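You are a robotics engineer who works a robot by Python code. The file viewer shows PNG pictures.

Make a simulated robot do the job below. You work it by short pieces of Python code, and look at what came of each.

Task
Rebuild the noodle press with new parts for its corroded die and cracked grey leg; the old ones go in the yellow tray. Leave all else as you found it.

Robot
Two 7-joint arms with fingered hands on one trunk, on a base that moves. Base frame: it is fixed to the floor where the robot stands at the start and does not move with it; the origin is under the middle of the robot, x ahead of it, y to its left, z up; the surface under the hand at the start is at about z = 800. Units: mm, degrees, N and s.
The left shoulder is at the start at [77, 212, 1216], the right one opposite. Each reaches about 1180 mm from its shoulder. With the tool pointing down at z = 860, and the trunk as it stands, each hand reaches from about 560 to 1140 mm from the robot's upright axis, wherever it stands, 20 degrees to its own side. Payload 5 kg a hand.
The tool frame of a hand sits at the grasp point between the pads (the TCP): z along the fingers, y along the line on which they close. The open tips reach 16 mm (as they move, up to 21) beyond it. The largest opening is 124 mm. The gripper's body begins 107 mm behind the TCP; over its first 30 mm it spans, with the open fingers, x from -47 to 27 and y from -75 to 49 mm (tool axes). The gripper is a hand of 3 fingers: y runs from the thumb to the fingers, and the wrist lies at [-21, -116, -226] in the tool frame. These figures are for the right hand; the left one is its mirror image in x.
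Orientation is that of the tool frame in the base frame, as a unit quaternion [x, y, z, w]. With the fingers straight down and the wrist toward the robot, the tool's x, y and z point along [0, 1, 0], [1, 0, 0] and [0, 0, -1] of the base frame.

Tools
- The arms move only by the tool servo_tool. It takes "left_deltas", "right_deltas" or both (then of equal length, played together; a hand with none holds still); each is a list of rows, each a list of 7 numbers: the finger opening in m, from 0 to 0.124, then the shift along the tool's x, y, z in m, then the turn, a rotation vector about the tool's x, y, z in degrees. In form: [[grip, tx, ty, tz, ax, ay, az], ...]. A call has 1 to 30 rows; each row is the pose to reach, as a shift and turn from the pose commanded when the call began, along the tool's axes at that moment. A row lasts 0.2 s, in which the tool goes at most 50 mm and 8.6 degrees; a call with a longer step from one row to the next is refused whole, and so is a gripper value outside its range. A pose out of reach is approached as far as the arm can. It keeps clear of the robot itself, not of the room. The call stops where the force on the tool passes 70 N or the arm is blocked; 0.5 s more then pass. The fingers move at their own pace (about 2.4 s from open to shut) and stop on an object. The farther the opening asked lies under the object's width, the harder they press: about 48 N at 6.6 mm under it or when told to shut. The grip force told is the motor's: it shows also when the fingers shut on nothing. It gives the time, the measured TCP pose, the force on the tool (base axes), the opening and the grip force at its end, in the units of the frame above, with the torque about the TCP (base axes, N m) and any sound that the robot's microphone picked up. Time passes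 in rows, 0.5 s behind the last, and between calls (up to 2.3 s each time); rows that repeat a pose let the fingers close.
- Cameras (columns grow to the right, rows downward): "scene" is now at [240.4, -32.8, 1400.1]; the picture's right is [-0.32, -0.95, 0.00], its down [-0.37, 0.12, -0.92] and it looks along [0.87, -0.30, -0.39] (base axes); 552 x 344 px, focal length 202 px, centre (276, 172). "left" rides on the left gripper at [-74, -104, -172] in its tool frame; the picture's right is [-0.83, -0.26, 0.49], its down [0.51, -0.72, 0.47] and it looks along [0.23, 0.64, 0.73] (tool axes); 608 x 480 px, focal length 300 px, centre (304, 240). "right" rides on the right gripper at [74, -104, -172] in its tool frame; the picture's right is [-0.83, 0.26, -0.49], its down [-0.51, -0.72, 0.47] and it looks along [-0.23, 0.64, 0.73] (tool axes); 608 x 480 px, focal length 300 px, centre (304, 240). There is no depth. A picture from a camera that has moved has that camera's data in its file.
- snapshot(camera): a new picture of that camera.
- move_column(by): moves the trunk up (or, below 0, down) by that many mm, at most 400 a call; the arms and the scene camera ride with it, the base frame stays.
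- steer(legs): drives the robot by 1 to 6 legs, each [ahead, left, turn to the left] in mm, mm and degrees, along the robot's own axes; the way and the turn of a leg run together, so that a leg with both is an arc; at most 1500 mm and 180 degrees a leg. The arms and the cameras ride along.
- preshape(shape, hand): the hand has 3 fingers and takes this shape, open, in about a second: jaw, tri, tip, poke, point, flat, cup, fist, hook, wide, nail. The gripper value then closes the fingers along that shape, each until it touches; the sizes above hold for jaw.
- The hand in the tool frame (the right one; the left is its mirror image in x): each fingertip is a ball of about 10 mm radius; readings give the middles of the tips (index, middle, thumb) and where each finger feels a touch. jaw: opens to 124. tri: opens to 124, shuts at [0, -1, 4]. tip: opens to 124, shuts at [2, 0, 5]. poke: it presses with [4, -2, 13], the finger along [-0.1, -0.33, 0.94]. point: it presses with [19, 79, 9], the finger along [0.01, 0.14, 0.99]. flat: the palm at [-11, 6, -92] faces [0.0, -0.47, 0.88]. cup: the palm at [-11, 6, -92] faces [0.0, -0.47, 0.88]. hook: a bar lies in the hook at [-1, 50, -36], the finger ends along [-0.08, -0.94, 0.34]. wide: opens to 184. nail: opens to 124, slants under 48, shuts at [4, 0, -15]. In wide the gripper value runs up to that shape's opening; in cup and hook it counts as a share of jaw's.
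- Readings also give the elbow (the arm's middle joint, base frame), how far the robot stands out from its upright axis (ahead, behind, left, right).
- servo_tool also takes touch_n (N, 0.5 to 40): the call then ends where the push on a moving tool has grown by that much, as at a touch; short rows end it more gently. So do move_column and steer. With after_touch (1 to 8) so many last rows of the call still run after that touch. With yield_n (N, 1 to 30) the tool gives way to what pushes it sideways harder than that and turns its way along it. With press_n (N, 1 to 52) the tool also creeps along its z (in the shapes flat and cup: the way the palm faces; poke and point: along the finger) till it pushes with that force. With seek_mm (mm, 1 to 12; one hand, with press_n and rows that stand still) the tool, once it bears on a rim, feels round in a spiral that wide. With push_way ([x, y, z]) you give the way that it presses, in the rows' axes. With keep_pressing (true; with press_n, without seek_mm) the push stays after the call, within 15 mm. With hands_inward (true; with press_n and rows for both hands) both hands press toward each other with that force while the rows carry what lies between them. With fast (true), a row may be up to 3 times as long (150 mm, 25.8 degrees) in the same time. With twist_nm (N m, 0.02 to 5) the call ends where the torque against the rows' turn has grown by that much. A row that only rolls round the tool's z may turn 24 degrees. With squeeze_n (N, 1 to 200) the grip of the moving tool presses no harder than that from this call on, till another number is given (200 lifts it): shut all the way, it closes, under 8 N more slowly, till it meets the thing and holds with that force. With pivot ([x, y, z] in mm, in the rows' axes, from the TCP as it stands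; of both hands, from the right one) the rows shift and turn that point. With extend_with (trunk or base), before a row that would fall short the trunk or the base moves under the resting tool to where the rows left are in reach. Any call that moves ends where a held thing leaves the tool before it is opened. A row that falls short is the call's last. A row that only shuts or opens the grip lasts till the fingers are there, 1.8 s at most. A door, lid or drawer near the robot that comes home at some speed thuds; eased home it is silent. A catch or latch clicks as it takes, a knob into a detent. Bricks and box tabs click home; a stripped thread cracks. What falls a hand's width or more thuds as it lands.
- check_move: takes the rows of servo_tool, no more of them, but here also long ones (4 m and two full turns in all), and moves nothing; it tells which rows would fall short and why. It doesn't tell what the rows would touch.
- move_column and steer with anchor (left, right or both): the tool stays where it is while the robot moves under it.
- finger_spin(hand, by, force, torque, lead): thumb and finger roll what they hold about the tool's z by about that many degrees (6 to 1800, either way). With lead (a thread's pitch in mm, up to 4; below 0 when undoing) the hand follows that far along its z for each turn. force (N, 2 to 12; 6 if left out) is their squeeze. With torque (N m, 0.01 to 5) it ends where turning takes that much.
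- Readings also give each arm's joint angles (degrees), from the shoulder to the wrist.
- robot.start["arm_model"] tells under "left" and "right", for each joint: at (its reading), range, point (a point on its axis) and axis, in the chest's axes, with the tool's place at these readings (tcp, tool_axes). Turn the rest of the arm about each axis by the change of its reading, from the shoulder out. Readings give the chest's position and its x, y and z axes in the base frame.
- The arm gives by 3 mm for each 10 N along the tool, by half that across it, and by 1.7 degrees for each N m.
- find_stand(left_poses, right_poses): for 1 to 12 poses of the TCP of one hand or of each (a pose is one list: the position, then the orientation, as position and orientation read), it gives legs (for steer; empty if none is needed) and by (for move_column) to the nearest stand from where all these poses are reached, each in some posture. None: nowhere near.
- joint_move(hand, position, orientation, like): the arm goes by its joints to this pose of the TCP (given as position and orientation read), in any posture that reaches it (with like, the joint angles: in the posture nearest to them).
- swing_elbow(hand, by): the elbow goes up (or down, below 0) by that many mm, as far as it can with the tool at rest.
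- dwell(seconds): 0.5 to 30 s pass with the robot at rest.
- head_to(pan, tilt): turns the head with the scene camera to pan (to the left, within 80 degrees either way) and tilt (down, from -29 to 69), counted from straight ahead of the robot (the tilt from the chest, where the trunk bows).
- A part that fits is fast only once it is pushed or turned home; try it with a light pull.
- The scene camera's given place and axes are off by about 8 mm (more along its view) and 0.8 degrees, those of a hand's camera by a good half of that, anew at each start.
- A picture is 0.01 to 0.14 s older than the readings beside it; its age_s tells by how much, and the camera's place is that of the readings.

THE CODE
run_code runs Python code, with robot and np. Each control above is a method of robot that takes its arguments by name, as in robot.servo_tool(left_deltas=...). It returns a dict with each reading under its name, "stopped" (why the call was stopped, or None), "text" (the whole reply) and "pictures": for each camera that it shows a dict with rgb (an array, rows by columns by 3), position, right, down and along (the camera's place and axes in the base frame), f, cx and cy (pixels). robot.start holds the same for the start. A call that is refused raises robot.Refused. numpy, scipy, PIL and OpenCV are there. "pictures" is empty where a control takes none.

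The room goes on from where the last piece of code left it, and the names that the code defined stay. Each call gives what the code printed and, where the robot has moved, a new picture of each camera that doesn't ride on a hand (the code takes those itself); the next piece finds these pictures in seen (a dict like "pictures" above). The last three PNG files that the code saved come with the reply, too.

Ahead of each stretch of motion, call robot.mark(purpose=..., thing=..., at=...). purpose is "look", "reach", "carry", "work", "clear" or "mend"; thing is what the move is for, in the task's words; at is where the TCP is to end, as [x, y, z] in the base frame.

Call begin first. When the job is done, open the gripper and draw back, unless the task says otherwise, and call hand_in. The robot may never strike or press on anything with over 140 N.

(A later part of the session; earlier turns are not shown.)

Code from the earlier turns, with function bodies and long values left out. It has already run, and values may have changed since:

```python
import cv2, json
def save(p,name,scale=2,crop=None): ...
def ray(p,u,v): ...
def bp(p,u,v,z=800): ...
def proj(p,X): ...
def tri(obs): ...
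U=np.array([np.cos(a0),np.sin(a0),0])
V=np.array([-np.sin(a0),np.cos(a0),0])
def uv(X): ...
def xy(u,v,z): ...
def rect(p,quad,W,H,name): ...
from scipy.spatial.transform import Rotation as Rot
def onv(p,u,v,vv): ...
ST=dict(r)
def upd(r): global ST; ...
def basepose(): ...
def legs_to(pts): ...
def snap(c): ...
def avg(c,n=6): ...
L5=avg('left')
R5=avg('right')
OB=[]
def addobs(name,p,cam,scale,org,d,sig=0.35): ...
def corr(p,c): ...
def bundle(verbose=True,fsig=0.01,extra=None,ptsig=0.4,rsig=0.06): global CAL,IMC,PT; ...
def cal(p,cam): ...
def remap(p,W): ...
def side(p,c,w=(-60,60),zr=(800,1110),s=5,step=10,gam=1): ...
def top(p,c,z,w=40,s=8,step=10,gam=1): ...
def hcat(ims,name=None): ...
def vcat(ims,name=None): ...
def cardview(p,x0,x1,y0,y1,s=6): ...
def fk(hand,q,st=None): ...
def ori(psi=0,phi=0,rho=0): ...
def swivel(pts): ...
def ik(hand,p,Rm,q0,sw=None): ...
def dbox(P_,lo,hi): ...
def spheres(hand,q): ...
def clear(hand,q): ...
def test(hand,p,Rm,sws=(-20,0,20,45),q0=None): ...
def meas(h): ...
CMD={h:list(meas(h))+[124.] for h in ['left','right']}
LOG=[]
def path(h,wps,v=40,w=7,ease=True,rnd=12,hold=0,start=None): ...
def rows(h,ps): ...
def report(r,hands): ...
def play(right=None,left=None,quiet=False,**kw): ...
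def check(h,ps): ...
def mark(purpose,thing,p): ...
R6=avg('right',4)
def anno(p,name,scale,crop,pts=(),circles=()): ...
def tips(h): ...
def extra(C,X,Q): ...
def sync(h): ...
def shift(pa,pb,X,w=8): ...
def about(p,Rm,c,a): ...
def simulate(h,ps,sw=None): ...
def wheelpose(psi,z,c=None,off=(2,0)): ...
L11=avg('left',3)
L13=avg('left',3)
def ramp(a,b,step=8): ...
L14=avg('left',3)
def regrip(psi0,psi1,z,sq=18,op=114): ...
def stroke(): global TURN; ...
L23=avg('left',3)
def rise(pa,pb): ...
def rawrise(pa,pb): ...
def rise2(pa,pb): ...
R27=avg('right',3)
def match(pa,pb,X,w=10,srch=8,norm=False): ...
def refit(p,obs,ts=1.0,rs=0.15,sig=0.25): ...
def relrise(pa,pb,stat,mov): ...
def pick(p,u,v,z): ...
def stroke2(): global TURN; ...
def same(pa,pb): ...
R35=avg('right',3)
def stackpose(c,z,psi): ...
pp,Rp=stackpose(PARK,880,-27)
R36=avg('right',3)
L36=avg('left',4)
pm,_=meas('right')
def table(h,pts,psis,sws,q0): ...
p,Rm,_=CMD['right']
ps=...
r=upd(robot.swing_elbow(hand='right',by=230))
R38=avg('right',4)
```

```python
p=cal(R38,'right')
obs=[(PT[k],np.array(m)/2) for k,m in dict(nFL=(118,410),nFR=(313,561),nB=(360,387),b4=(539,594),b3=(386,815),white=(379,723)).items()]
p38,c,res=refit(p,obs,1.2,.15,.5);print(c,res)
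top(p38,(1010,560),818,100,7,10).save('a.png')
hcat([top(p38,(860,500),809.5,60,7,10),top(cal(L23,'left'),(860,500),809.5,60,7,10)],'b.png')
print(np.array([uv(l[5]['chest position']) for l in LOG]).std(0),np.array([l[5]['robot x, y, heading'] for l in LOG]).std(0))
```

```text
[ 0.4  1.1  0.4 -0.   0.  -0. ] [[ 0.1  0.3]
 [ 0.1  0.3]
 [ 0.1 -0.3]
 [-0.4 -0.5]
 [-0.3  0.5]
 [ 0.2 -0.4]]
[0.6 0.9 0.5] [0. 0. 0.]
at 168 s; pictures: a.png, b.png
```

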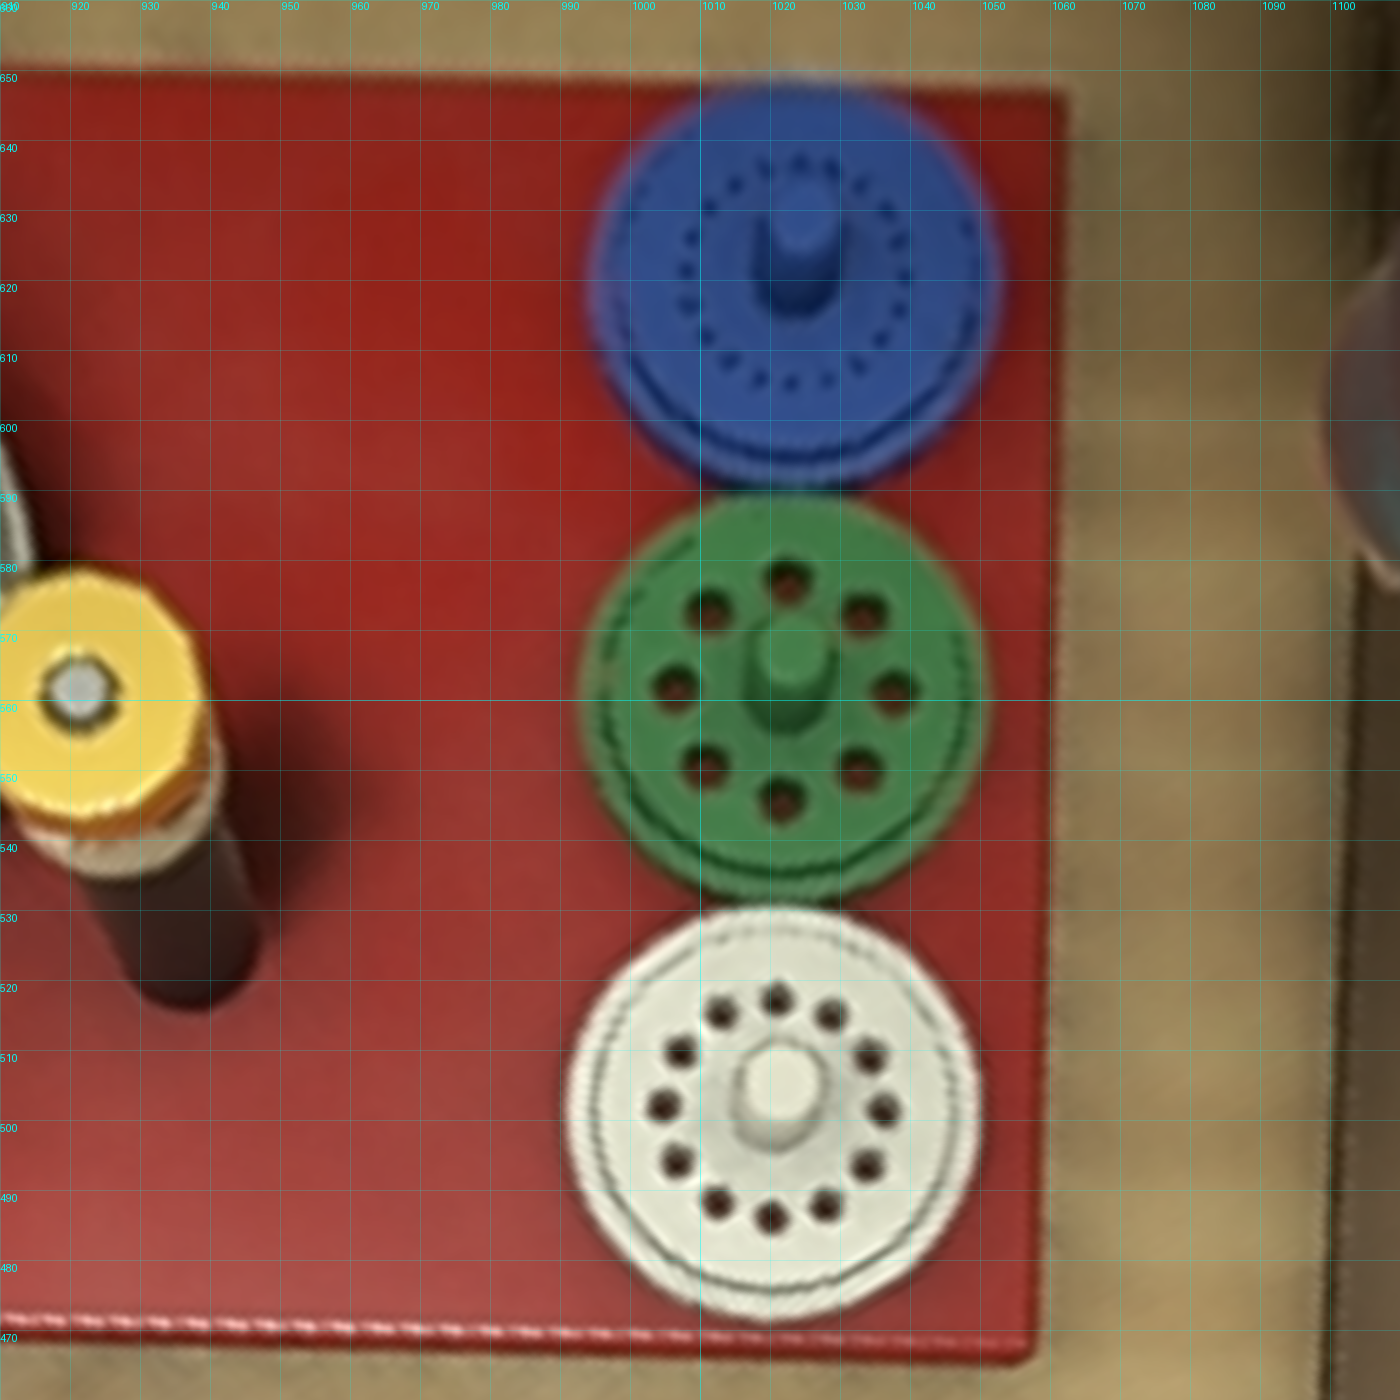

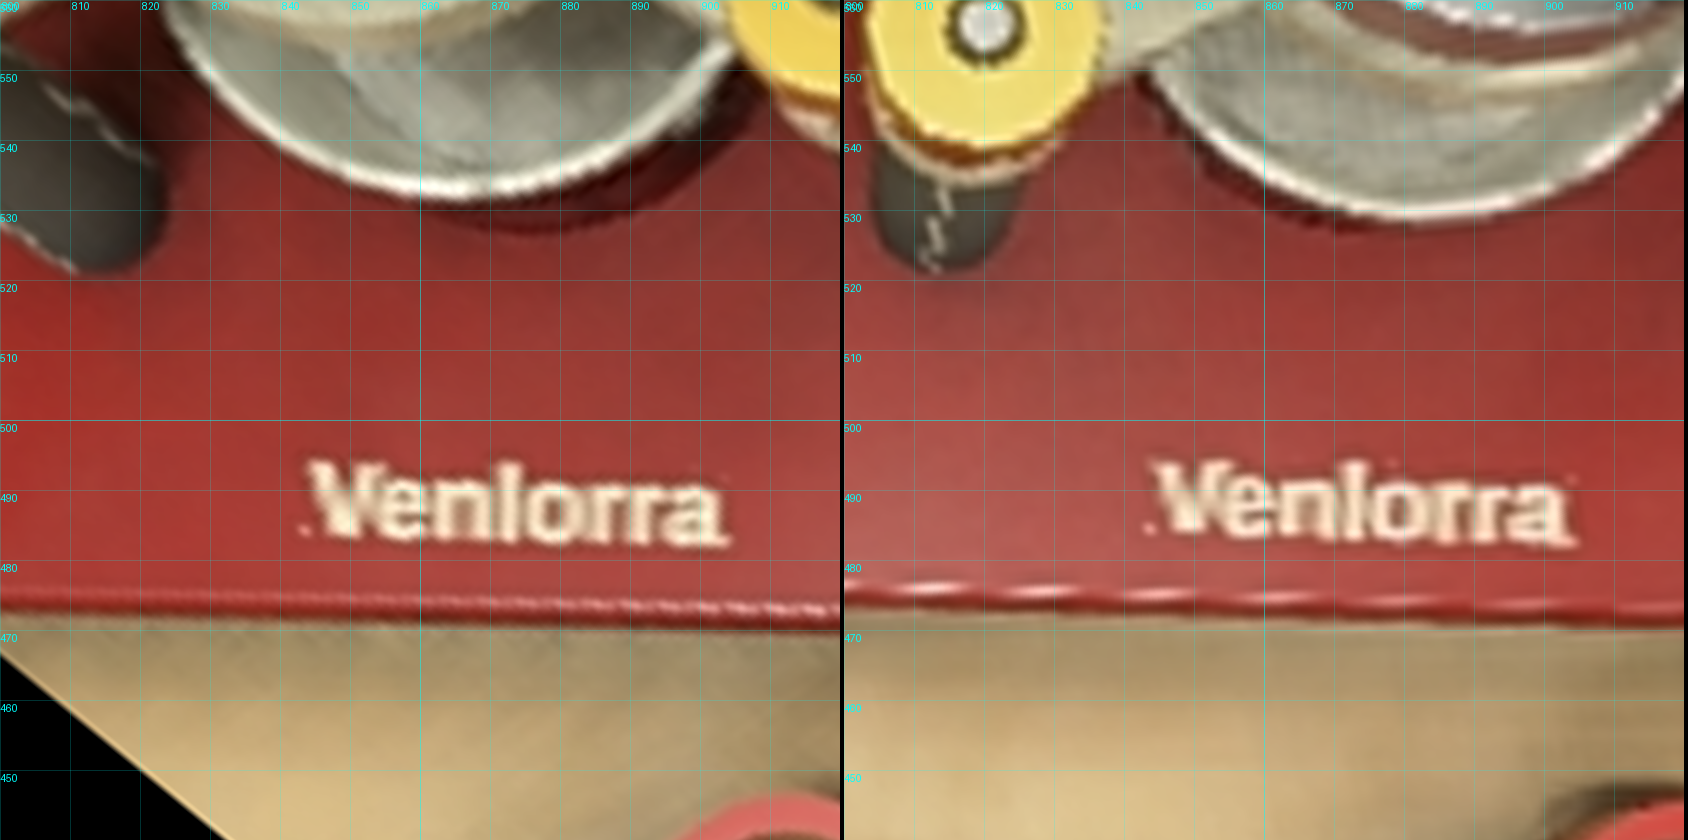

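```python
def toppatch(p,X,w,s=4):
    a=np.arange(-w,w,1/s)+.5/s;W=xy(*X)+a[None,:,None]*U-a[:,None,None]*V
    return remap(p,W).astype(np.float32)
FE={}
def addfeat(k,p,X,w): FE[k]=dict(X=np.array(X,float),w=w,T=toppatch(p,X,w))
for k,X,w in [('lgV',(852,488,809.5),9),('lgo',(876,488,809.5),9),('lga',(898,487,809.5),9),('wL',(1004,501.5,818),9),('wR',(1037,501,818),9),('wF',(1020,485.5,818),9),
   ('gL',(1006,561.5,818),8),('gR',(1038,561,818),8),('gF',(1021.5,545.5,818),9),('bF',(1022.5,603,818),10),('bL',(1005,620.5,818),9),('bR',(1041,620,818),9)]: addfeat(k,p38,X,w)
for k in ('nFL','nFR','nB'): addfeat(k+'t',p38,PT[k],7)
def findfeat(p,k,srch=5,s=4):
    f=FE[k];c=proj(p,xy(*f['X']))
    if not(8<c[0]<600 and 8<c[1]<472) or (xy(*f['X'])-p['position'])@p['along']<50: return None
    m=cv2.matchTemplate(toppatch(p,f['X'],f['w']+srch),f['T'],cv2.TM_CCOEFF_NORMED);_,mx,_,l=cv2.minMaxLoc(m);l=np.array(l,float)
    i,j=int(l[1]),int(l[0])
    if not(0<i<m.shape[0]-1 and 0<j<m.shape[1]-1): return None
    l+=[.5*(m[i,j-1]-m[i,j+1])/(m[i,j-1]-2*mx+m[i,j+1]),.5*(m[i-1,j]-m[i+1,j])/(m[i-1,j]-2*mx+m[i+1,j])]
    d=l/s-srch;return proj(p,xy(*(f['X']+[d[0],-d[1],0]))),mx,d
NEW=dict(R38=(R38,'right'),L36=(L36,'left'),L23=(L23,'left'),L11=(L11,'left'),R6=(R6,'right'),R5=(R5,'right'),L5=(L5,'left'),R36=(R36,'right'),R35=(R35,'right'),R27=(R27,'right'),L14=(L14,'left'),L13=(L13,'left'))
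for n,(p,cam) in NEW.items():
    pc=p38 if n=='R38' else cal(p,cam);got={}
    for k in FE:
        m=findfeat(pc,k)
        if m and m[1]>(.7 if k[0]=='n' else .8): got[k]=m
    print(n,{k:(round(m[1],2),np.round(m[2],1).tolist()) for k,m in got.items()})
    if len(got)>=2: addobs(n,p,cam,1,(0,0),{k:m[0] for k,m in got.items()},0.25)
addobs('R38',R38,'right',2,(0,0),dict(nFL=(118,410),nFR=(313,561),nB=(360,387),b4=(539,594),b3=(386,815),white=(379,723),m1=(608,589),m4=(946,873)),0.5)
bundle(extra=extra,ptsig=0.8,rsig=0.12)
```

```text
R38 {'lgV': (1.0, [-0.0, -0.0]), 'lgo': (1.0, [-0.0, -0.0]), 'lga': (1.0, [0.0, -0.0]), 'wL': (1.0, [0.0, -0.0]), 'wR': (1.0, [-0.0, -0.0]), 'wF': (1.0, [0.0, -0.0]), 'gL': (1.0, [0.0, -0.0]), 'gR': (1.0, [-0.0, -0.0]), 'gF': (1.0, [-0.0, -0.0]), 'bF': (1.0, [0.0, -0.0]), 'bL': (1.0, [-0.0, -0.0]), 'bR': (1.0, [-0.0, 0.0]), 'nFLt': (1.0, [0.0, 0.0]), 'nFRt': (1.0, [0.0, 0.0]), 'nBt': (1.0, [0.0, 0.0])}
L36 {'lgV': (0.98, [1.0, -1.9]), 'lgo': (0.99, [1.0, -1.9]), 'lga': (0.99, [1.1, -1.9]), 'wL': (0.95, [0.7, -1.7]), 'wF': (0.98, [0.5, -1.7]), 'gR': (0.83, [0.7, -0.8]), 'gF': (0.93, [0.6, -1.3]), 'bF': (0.87, [0.4, -1.3]), 'nFLt': (0.76, [-0.2, -2.0])}
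L23 {'lgV': (0.98, [0.2, -0.3]), 'lgo': (0.99, [0.2, -0.2]), 'lga': (0.98, [0.2, -0.1]), 'wL': (0.96, [-0.2, -0.1]), 'wR': (0.92, [-0.4, -0.1]), 'wF': (0.96, [-0.5, -0.2]), 'gF': (0.93, [-0.2, 0.1]), 'nFLt': (0.78, [-0.5, -0.6])}
L11 {'lgV': (0.98, [-0.0, 0.2]), 'lgo': (0.99, [0.0, 0.2]), 'lga': (0.99, [0.1, 0.2]), 'wL': (0.96, [-0.0, 0.2]), 'wR': (0.86, [0.2, 0.2]), 'wF': (0.97, [-0.1, 0.1])}
R6 {'lgV': (0.99, [-0.8, 1.0]), 'lgo': (0.99, [-0.8, 1.1]), 'lga': (0.99, [-0.8, 1.1]), 'gL': (0.95, [-0.7, 1.3]), 'gR': (0.93, [-0.6, 1.3]), 'gF': (0.92, [-0.6, 1.3]), 'bF': (0.93, [-0.5, 1.2]), 'bR': (0.83, [-0.4, 1.4]), 'nFLt': (0.91, [0.2, 0.7]), 'nBt': (0.85, [0.3, 1.1])}
R5 {'lgV': (0.9, [-0.5, -0.2]), 'lgo': (0.96, [-0.4, -0.2]), 'lga': (0.96, [-0.4, -0.3]), 'wL': (0.96, [-0.6, -0.2]), 'wR': (0.96, [-1.0, -0.2]), 'wF': (0.97, [-0.9, -0.3]), 'gL': (0.92, [-0.8, 0.3]), 'gR': (0.92, [-0.9, 0.3]), 'gF': (0.93, [-0.9, 0.0]), 'bF': (0.86, [-0.8, 0.4]), 'nFLt': (0.88, [0.3, 0.4]), 'nFRt': (0.86, [0.2, 0.5]), 'nBt': (0.83, [0.5, 1.1])}
L5 {'lgV': (0.9, [1.6, -0.6]), 'lgo': (0.9, [1.7, -0.6]), 'lga': (0.91, [2.3, -0.5]), 'gL': (0.89, [1.2, 0.4]), 'gR': (0.9, [1.0, 0.6]), 'gF': (0.92, [1.1, 0.4]), 'bF': (0.88, [0.9, 0.5])}
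R36 {'gR': (0.86, [-3.9, 1.8]), 'bF': (0.9, [-3.4, 2.0])}
R35 {'gL': (0.91, [-1.2, 0.5]), 'gF': (0.91, [-1.0, 0.6]), 'nFLt': (0.96, [-0.7, 0.2]), 'nFRt': (0.92, [-0.9, 0.3])}
R27 {'lgV': (0.98, [-0.8, -0.4]), 'lgo': (0.84, [-0.8, -0.5]), 'nFLt': (0.93, [-0.5, -0.8])}
L14 {}
L13 {'lgV': (0.97, [-2.1, -0.7]), 'lgo': (0.98, [-2.1, -0.6]), 'lga': (0.98, [-2.1, -0.5]), 'wL': (0.97, [-2.1, -0.3]), 'wR': (0.94, [-2.2, -0.2]), 'wF': (0.98, [-2.2, -0.3]), 'gL': (0.93, [-2.0, -0.2]), 'gR': (0.88, [-1.9, 0.0]), 'gF': (0.96, [-1.9, -0.1]), 'nFLt': (0.87, [-2.2, -1.4])}
code12:58: RuntimeWarning: invalid value encountered in sqrt
  cov=np.linalg.inv(s.jac.T@s.jac);sd=np.sqrt(np.diag(cov));Cs,_,Xs=unpack(sd)
cost 68.07930306957206 rms 0.5014389301428692
left [2.13, 1.51, 1.29, 0.65, -0.3, -0.14, -0.0] [0.78, 0.86, 0.84, 0.1, 0.1, 0.09, 0.01]
right [2.52, 1.47, -3.42, 0.33, 0.64, -0.15, 0.0] [0.63, 0.66, 0.76, 0.08, 0.1, 0.09, 0.01]
scene [2.19, 9.92, 1.58, -0.42, -0.26, 0.43, 0.0] [1.82, 1.96, 1.82, 0.14, 0.14, 0.15, 0.01]
b1 [784.6 657.4 810.1] [1.1 0.8 1.3]
b2 [780.  475.1 810.1] [0.8 0.7 1.2]
b3 [1056.   467.8  811.4] [0.7 0.7 1.1]
b4 [1061.6  650.3  811.5] [1.  0.9 1.2]
bF [1020.8  601.5  820.4] [0.6 0.7 0.9]
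bL [1001.3  585.7  883.4] [nan nan nan]
bR [1039.2  618.5  819.9] [0.9 1.2 2.4]
blue [1022.1  619.1  835.4] [0.7 0.8 1.1]
cTL [ 614.6  299.4 1064.8] [0.7 0.6 1. ]
cTR [1035.   300.9 1066.4] [0.7 0.6 0.8]
die [1337.9  301.5  822.3] [2.3 1.2 4.3]
gF [1019.8  544.3  820.8] [0.6 0.7 0.9]
gL [1004.4  560.2  820.9] [0.6 0.7 1. ]
gR [1036.2  559.6  820.8] [0.6 0.7 0.9]
green [1020.4  561.   833.7] [0.6 0.7 1.2]
knob [ 875.1  563.7 1086.8] [0.5 0.6 0.6]
leg [1191.5  376.3  879.3] [1.  0.8 1.3]
lgV [851.7 487.6 812.7] [0.5 0.6 0.9]
lga [897.4 486.5 812.9] [0.5 0.6 0.9]
lgo [875.5 487.6 812.7] [0.5 0.6 0.9]
m1 [1112.   698.9  804.8] [1.1 0.9 1.3]
m2 [1092.6  261.8  806. ] [0.8 0.7 1.4]
m3 [1506.9  241.4  810. ] [6.1 2.  5.7]
m4 [1527.   678.6  810. ] [3.4 1.3 2.3]
nB [876.9 633.9 905.8] [0.5 0.7 0.8]
nBt [877.1 633.4 905.8] [0.5 1.2 1.2]
nFL [813.6 530.3 905.7] [0.5 0.6 0.7]
nFLt [813.7 530.3 905.7] [0.5 0.6 0.8]
nFR [935.  527.3 905.8] [0.5 0.6 0.8]
nFRt [935.  527.1 905.7] [0.5 0.8 1.4]
peg1 [1136.6  378.8  826.3] [0.9 0.7 1.3]
peg3 [1246.6  373.8  826. ] [1.2 0.8 1.5]
t1 [951.1 614.7 996.1] [0.5 0.6 0.6]
t2 [964.  614.7 975.1] [0.5 0.6 0.6]
t3 [957.  511.7 989.5] [0.6 0.6 0.6]
tube [1338.1  639.5  839.4] [2.5 1.2 1.9]
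wF [1018.3  485.1  820.7] [0.6 0.6 1. ]
wL [1002.5  501.   820.7] [0.6 0.6 1. ]
wR [1035.1  500.3  821.1] [0.6 0.7 1.1]
white [1018.3  501.6  833.7] [0.6 0.7 1.1]
  out ('L', 'white') [0.1 1.3]
  out ('S', 'm1') [-1.3 -0.1]
at 168 s; pictures: none, as the robot has not moved
```

```python
OB[:]=[o for o in OB if o[1]!='bL'];del FE['bL']
p38=IMC['R38']
for k in list(FE): addfeat(k,p38,PT[k],FE[k]['w'])
CX=(PT['nB']+PT['nFL']+PT['nFR'])[:2]/3;print(CX)
ROD={k:PT['n'+k][:2].copy() for k in ('FL','FR','B')}
def locate(p,cam,verbose=True,skip=(),ts=1.0,rs=0.12):
    pc=cal(p,cam);obs=[];ks=[]
    for k in FE:
        if k in skip: continue
        m=findfeat(pc,k)
        if m and m[1]>FE[k].get('th',.82): obs.append((FE[k]['X'],m[0]));ks.append(k)
    if len(obs)<2:
        if verbose: print('locate',cam,'too few',ks)
        return pc,np.zeros(3)
    q,c,res=refit(pc,obs,ts,rs,.25)
    d=np.zeros(3)
    if cam!='scene':
        Ra=np.array([pc['right'],pc['down'],pc['along']]).T;Rb=np.array([q['right'],q['down'],q['along']]).T
        t=np.array(p['tcp']) if 'tcp' in p else np.array(ST[cam+'_position'])
        d=uv(q['position']+Rb@Ra.T@(t-pc['position'])-t)
    if verbose: print('locate',cam,len(ks),'res %.2f'%np.abs(res).max(),'tcp corr',d,'rot',np.round(c[3:],2).tolist())
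    return q,d
def look(cam,n=3,**kw):
    p=avg(cam,n);p['tcp']=np.array(ST[cam+'_position']);q,d=locate(p,cam,**kw);q['true']=meas(cam)[0]+d;q['R']=meas(cam)[1];return q
r38=look('right');l38=look('left');print(r38['true']-CMD['right'][0],l38['true']-CMD['left'][0])
def circ(c,z,r): return ((c[0],c[1],z),r)
cs=[circ(CX,986,10.75),circ(CX,955,20),circ(CX,917,20),circ(CX,906,25),circ(CX,906,19.5),circ(CX,900,29.5),circ(CX,890,29.5),circ(CX,890,37.5)]
def around(p,X,w): c=proj(p,xy(*X));return (int(c[0]-w),int(c[1]-w),int(c[0]+w),int(c[1]+w))
hcat([anno(q,None,9,around(q,(*CX,935),52),circles=cs) for q in (r38,l38)],'a.png')
```

```text
[875.2 563.8]
locate right 14 res 0.04 tcp corr [ 0.7 -0.1 -0.9] rot [-0.06, 0.0, 0.0]
locate left 7 res 0.19 tcp corr [-1.7 -0.   0.4] rot [-0.05, -0.09, -0.01]
[ 2.4  0.8 -5.3] [-0.3  0.9  4.1]
at 168 s; pictures: a.png
```

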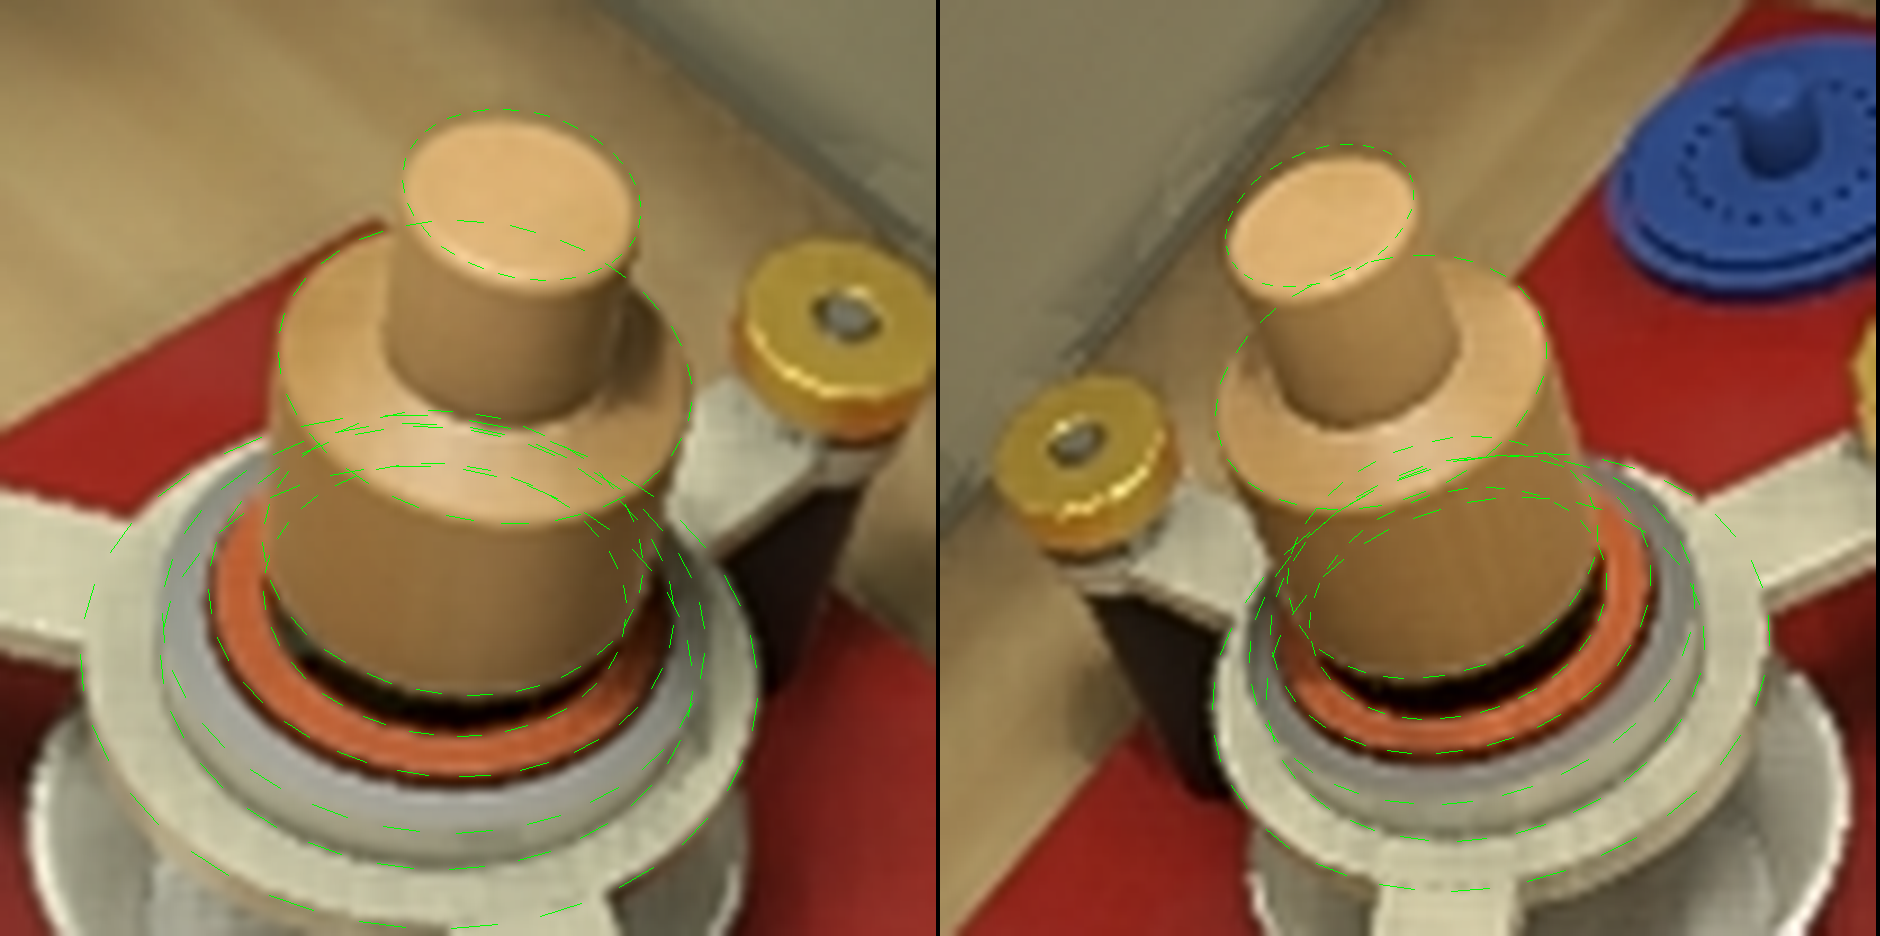

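```python
def fix(h,q,k=1.0,kr=0.5):
    CMD[h][0]=CMD[h][0]+k*(q['true']-CMD[h][0])
    e=Rot.from_matrix(q['R']@CMD[h][1].T).as_rotvec();CMD[h][1]=Rot.from_rotvec(kr*e).as_matrix()@CMD[h][1]
def gp(c,z,psi,off):
    Rm=ori(psi);return np.array([c[0],c[1],z])-Rm@np.array([off[0],off[1],0]),Rm
fix('right',r38);fix('left',l38)
pg,Rg=gp(CX,978,10,(-3.7,1.0))
ps=path('right',[(pg+[12,-3,42],Rg,40),(pg+[0,0,25],Rg,40,20),(pg,Rg,36,14)],rnd=8)
simulate('right',ps[::2])
mark('reach','noodle press plunger',pg)
r=play(right=ps)
r39=look('right');l39=look('left');print(r39['true']-CMD['right'][0])
hcat([anno(r39,None,4,(190,190,430,430),circles=cs[:2]),anno(l39,None,8,around(l39,(*CX,960),60),circles=cs[:2],pts=[(t,9) for t in tips('right')])],'a.png')
```

```text
right n 5 worst {'card': 126, 'shelf': 108, 'brk': 142, 'wall': 111, 'low': 1042} ikerr 0.0 qend [  98.   21. -113.   79. -121.   47. -113.]
t 170.4 stopped None
  > right joints allow a turn about the tool's z of: [110.0, -30.0]
right pos [870.  561.5 982.1] -cmd [-1.7 -0.7  4.1] rot [0.04, -0.11, 0.03] F [ 0.1 -0.2  0. ] T [0.03, -0.02, 0.02] gap 35.5 grip 0.1
   tips [[7.6, 27.7, 5.8], [-15.3, 27.9, 5.5], [0.0, -28.9, 2.8]] q [100, 21, -115, 79, -121, 46, -112] sw 21 {'card': 128, 'shelf': 135, 'brk': 182, 'wall': 111, 'low': 1046} chest [ 881.1 -283.8 1378.3]
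locate right 7 res 0.21 tcp corr [-0.4 -0.4 -0.4] rot [0.02, -0.06, -0.02]
locate left 7 res 0.19 tcp corr [-1.2 -0.7 -0.3] rot [-0.1, -0.03, -0.0]
[-2.  -1.1  3.7]
at 170 s; pictures: scene, a.png
```

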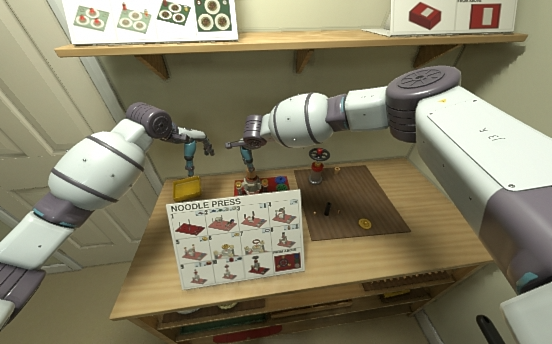

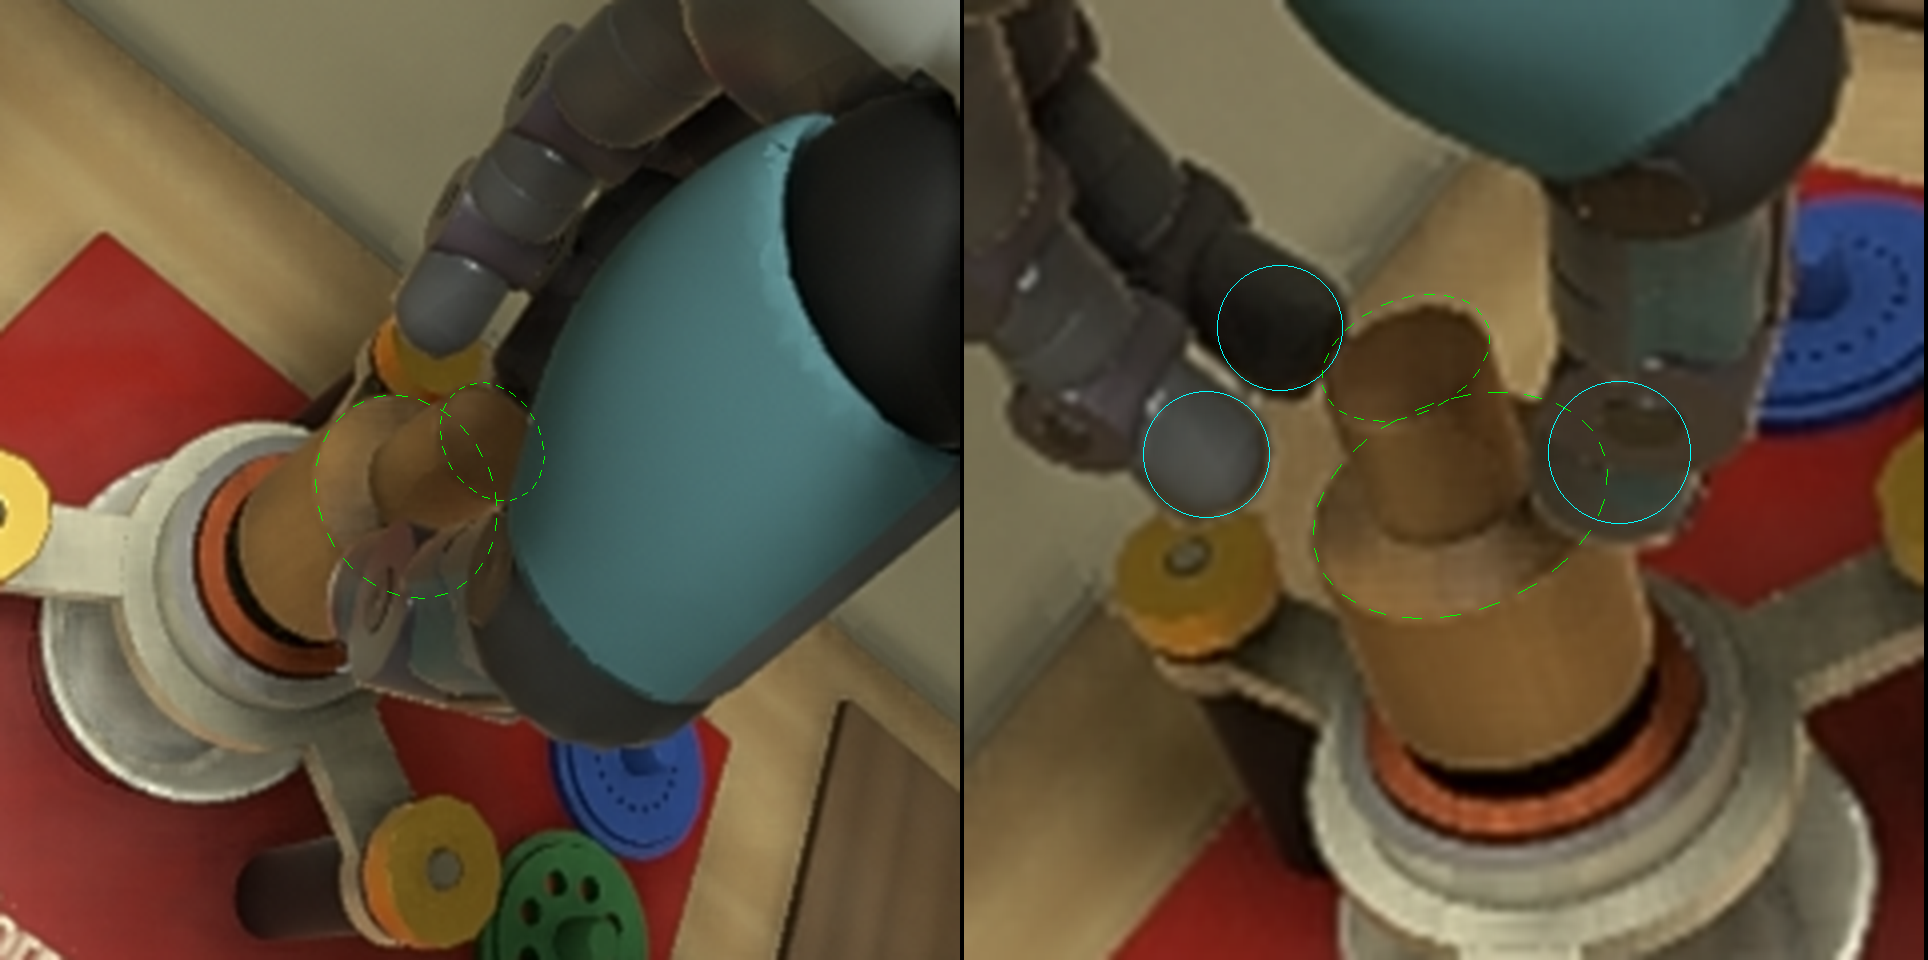

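```python
fix('right',r39)
mark('reach','noodle press plunger',pg)
r=play(right=[(pg,Rg,32),(pg,Rg,32),(pg,Rg,0),(pg,Rg,0)],squeeze_n=10)
r40=look('right');l40=look('left');print(r40['true']-CMD['right'][0])
hcat([anno(r40,None,4,(190,190,430,430),circles=cs[:2]),anno(l40,None,8,around(l40,(*CX,960),60),circles=cs[:2],pts=[(t,9) for t in tips('right')])],'a.png')
```

```text
t 172.7 stopped None
  > left_mean force: [-0.09, 0.02, -0.03]
  > right_mean force: [0.03, 0.05, 0.02]
  > right_touch: [[3.7, 9.1, 5.0], [-11.6, 7.9, 5.5], [-0.1, -9.5, 3.5]]
  > right joints allow a turn about the tool's z of: [110.0, -30.0]
right pos [872.9 564.  977.8] -cmd [ 1.2  1.8 -0.2] rot [0.04, -0.11, 0.03] F [1.2 0.6 1. ] T [0.0, -0.04, 0.02] gap 12.4 grip 7.1
   tips [[8.5, 15.4, 5.1], [-15.9, 13.9, 5.0], [-0.3, -17.9, 3.0]] q [99, 21, -115, 78, -121, 46, -112] sw 21 {'card': 126, 'shelf': 137, 'brk': 183, 'wall': 110, 'low': 1042} chest [ 881.2 -284.  1378.3]
locate right 8 res 0.33 tcp corr [-0.9 -0.9 -1.9] rot [0.04, -0.12, -0.08]
locate left 7 res 0.18 tcp corr [-1.2 -0.7 -0.3] rot [-0.1, -0.02, -0.0]
[ 0.3  0.9 -2.1]
at 173 s; pictures: scene, a.png
```

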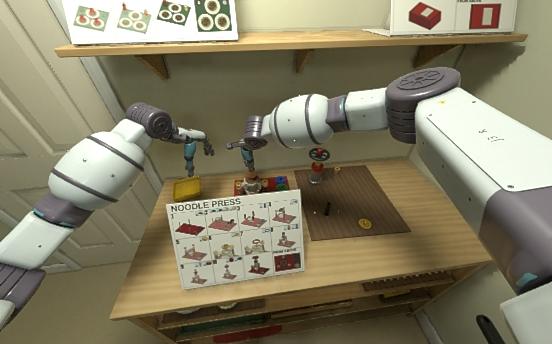

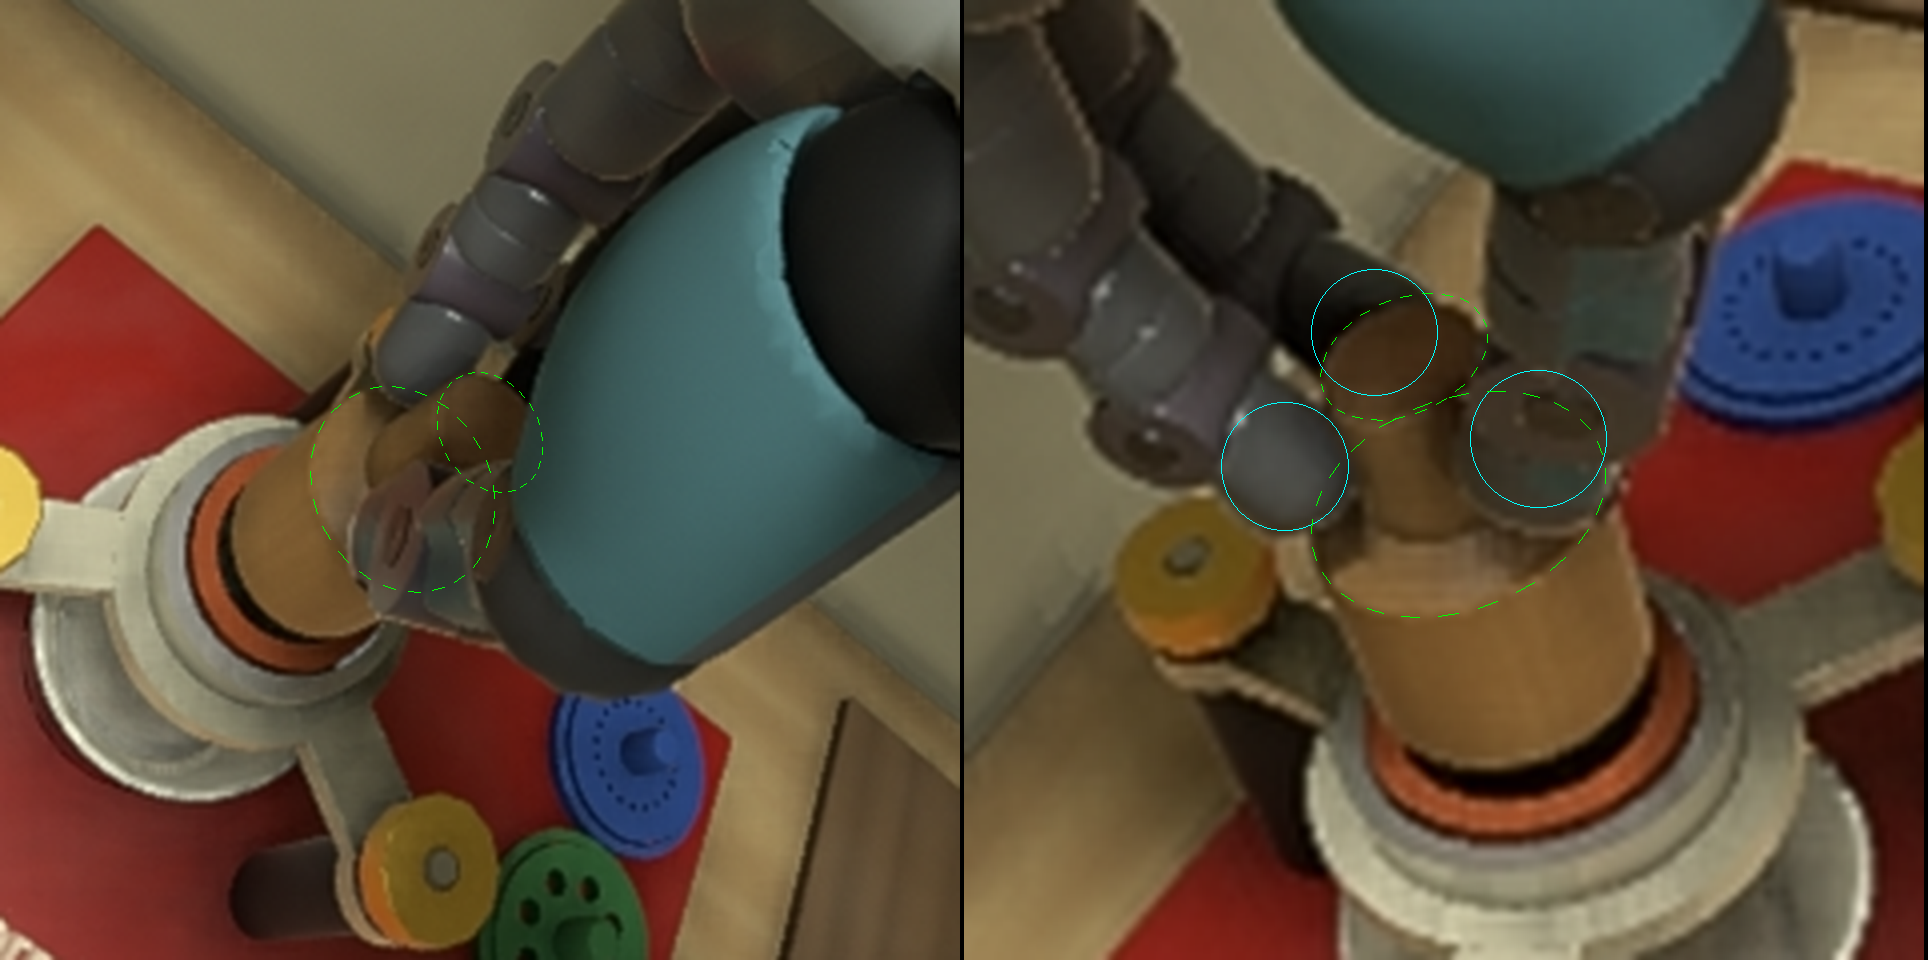

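```python
fix('right',r40,k=.5)
PLG=dict(grasp=r40['true'].copy())
PLP=np.array([1375,410.]);BZ=806.5
pq,Rq=gp(PLP,BZ+60.5+9,-5,(-3.7,1.0))
ps=path('right',[(pg+[0,0,36],Rg,0,16),((1000,510,1015),ori(8),0),((1250,440,1000),ori(0),0),(pq+[0,0,30],Rq,0,30),(pq,Rq,0,16)],rnd=10)
simulate('right',ps[::3])
mark('carry','noodle press plunger',pq-[0,0,9])
r=play(right=ps)
def resync(h,line=None):
    """after a touch stop: the command lies on the row's line as far as the tool got"""
    pm,_=meas(h);CMD[h][0]=CMD[h][0].copy();CMD[h][0][2]=pm[2]
r=play(right=[(pq-[0,0,d],Rq,0) for d in (3,5.5,7.5,9.5,11.5,13.5,15.5,17.5)],touch_n=2.5)
l41=look('left',4);r41=avg('right',3)
cs2=[circ(CX,916,6),circ(CX,905.5,25),circ(CX,905.5,19.5),circ(CX,900,29.5),circ(CX,900,6)]
hcat([anno(r41,None,2,(100,100,500,480)),anno(l41,None,12,around(l41,(*CX,900),45),circles=cs2)],'a.png')
side(l41,CX,w=(-45,45),zr=(840,950),s=10).save('b.png')
```

```text
right n 7 worst {'card': 107, 'shelf': 121, 'brk': 169, 'wall': 111, 'low': 960} ikerr 0.0 qend [  92.   69. -115.   95. -131.   33. -122.]
t 177.3 stopped None
  > right_touch: [[2.6, 9.0, 5.3], [-11.5, 7.5, 5.1], [-0.5, -10.1, 3.4]]
  > right joints allow a turn about the tool's z of: [330.0, -10.0]
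right pos [1371.5  408.3  878.4] -cmd [ 0.3 -1.   2.4] rot [-0.03, 0.11, -0.06] F [ 0.2 -0.7 -1.4] T [-0.01, -0.01, -0.01] gap 13.5 grip 7.0
   tips [[9.2, 14.4, 5.5], [-15.9, 13.9, 5.0], [-0.3, -17.9, 3.0]] q [94, 67, -120, 93, -133, 30, -117] sw 24 {'card': 230, 'shelf': 319, 'brk': 437, 'wall': 265, 'low': 941} chest [ 882.  -283.3 1378.9]
t 178.6 stopped stopped in row 4 (right hand): the force on the tool changed by as much as was asked; the commanded pose now lies on the row's line, as far along as the tool got
  > right_touch: [[2.8, 8.9, 4.3], [-11.1, 7.6, 5.5], [-2.2, -10.0, 1.7]]
  > right joints allow a turn about the tool's z of: [330.0, -10.0]
  > stopped in row 4 (right hand): the force on the tool changed by as much as was asked; the commanded pose now lies on the row's line, as far along as the tool got
right pos [1370.1  407.9  871.2] -cmd [-1.1 -1.4 12.7] rot [-0.03, 0.11, -0.06] F [-0.  -0.5 -0.7] T [0.0, 0.01, -0.01] gap 14.6 grip 8.7
   tips [[8.2, 14.3, 4.3], [-15.9, 13.9, 5.0], [-1.4, -20.0, 2.6]] q [94, 67, -120, 93, -134, 30, -117] sw 25 {'card': 230, 'shelf': 325, 'brk': 441, 'wall': 265, 'low': 934} chest [ 881.8 -282.9 1378.8]
locate left 8 res 0.54 tcp corr [-1.2 -0.7 -0.3] rot [-0.12, -0.04, -0.01]
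at 179 s; pictures: scene, a.png, b.png
```

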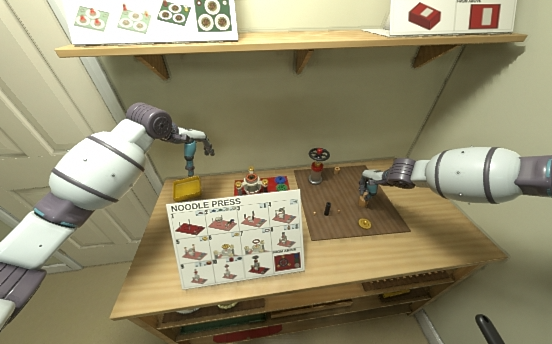

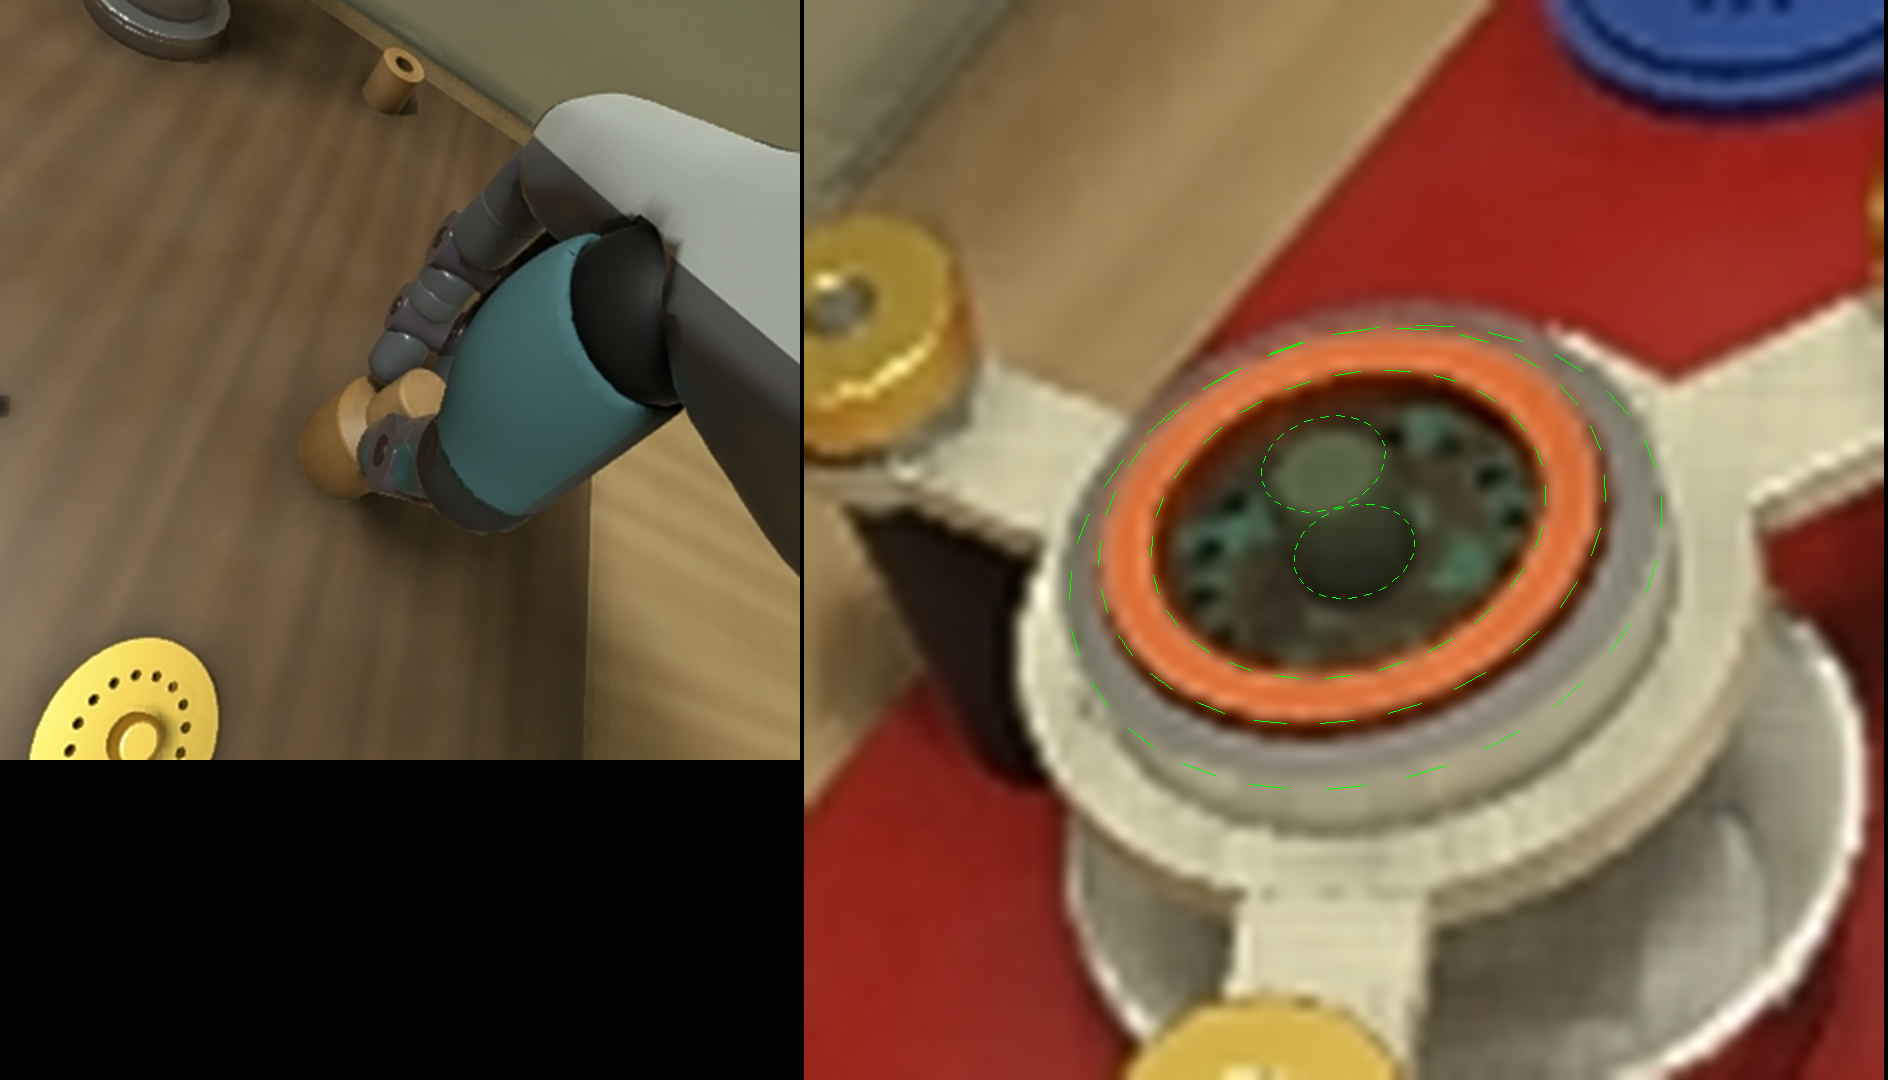

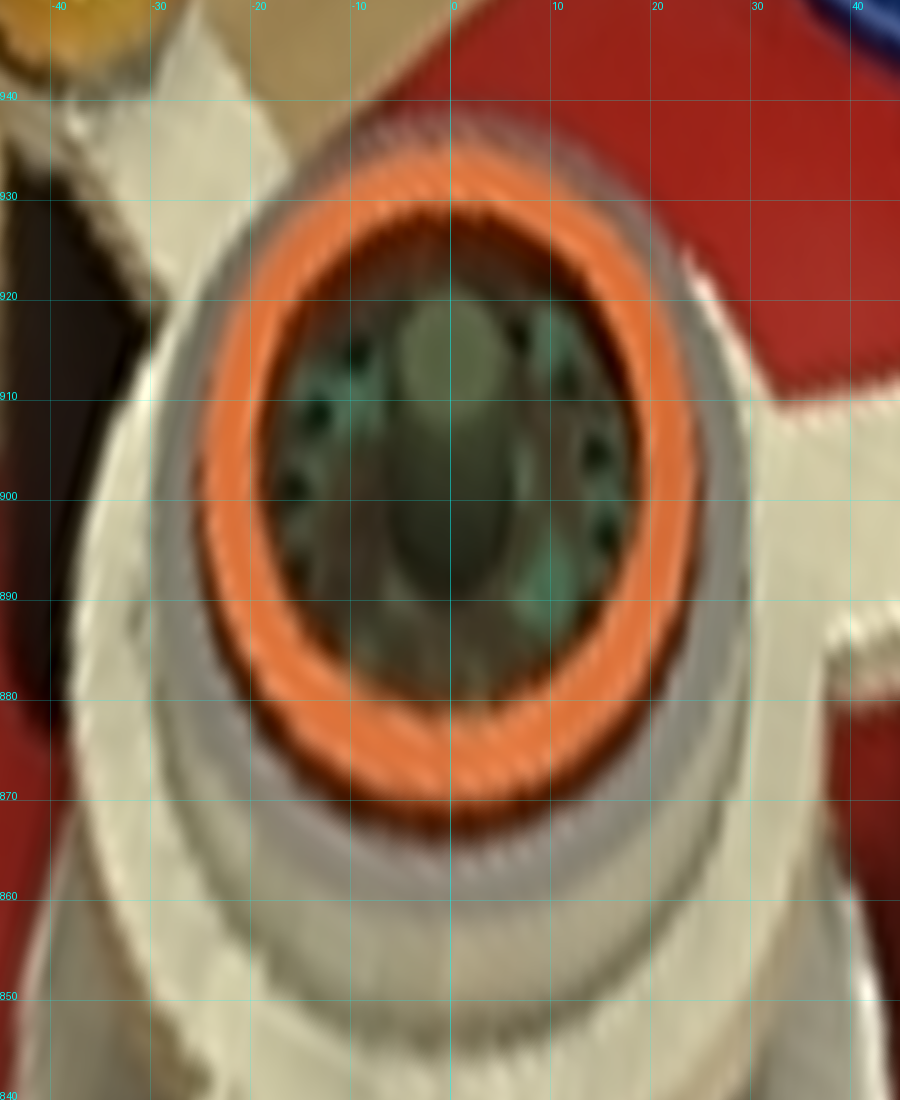

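```python
resync('right');p=CMD['right'][0].copy()
mark('carry','noodle press plunger',p-[0,0,3])
r=play(right=[(p-[0,0,d],Rq,0) for d in (1.5,3,4.5,6,7.5)],touch_n=4)
```

```text
t 179.8 stopped stopped in row 3 (right hand): the force on the tool changed by as much as was asked; the commanded pose now lies on the row's line, as far along as the tool got
  > right_touch: [[3.0, 8.8, 4.6], [-11.1, 8.1, 4.5], [-2.2, -10.3, 2.5]]
  > right joints allow a turn about the tool's z of: [330.0, -10.0]
  > stopped in row 3 (right hand): the force on the tool changed by as much as was asked; the commanded pose now lies on the row's line, as far along as the tool got
right pos [1371.9  408.7  869.5] -cmd [ 0.7 -0.6  5.8] rot [-0.03, 0.11, -0.06] F [-0.1 -1.2  1.1] T [0.05, 0.06, 0.01] gap 12.9 grip 9.6
   tips [[8.2, 14.3, 4.3], [-15.9, 13.9, 5.0], [-1.3, -17.8, 3.2]] q [93, 67, -120, 93, -134, 30, -117] sw 25 {'card': 230, 'shelf': 325, 'brk': 441, 'wall': 264, 'low': 934} chest [ 881.8 -283.1 1378.8]
at 180 s; pictures: scene
```

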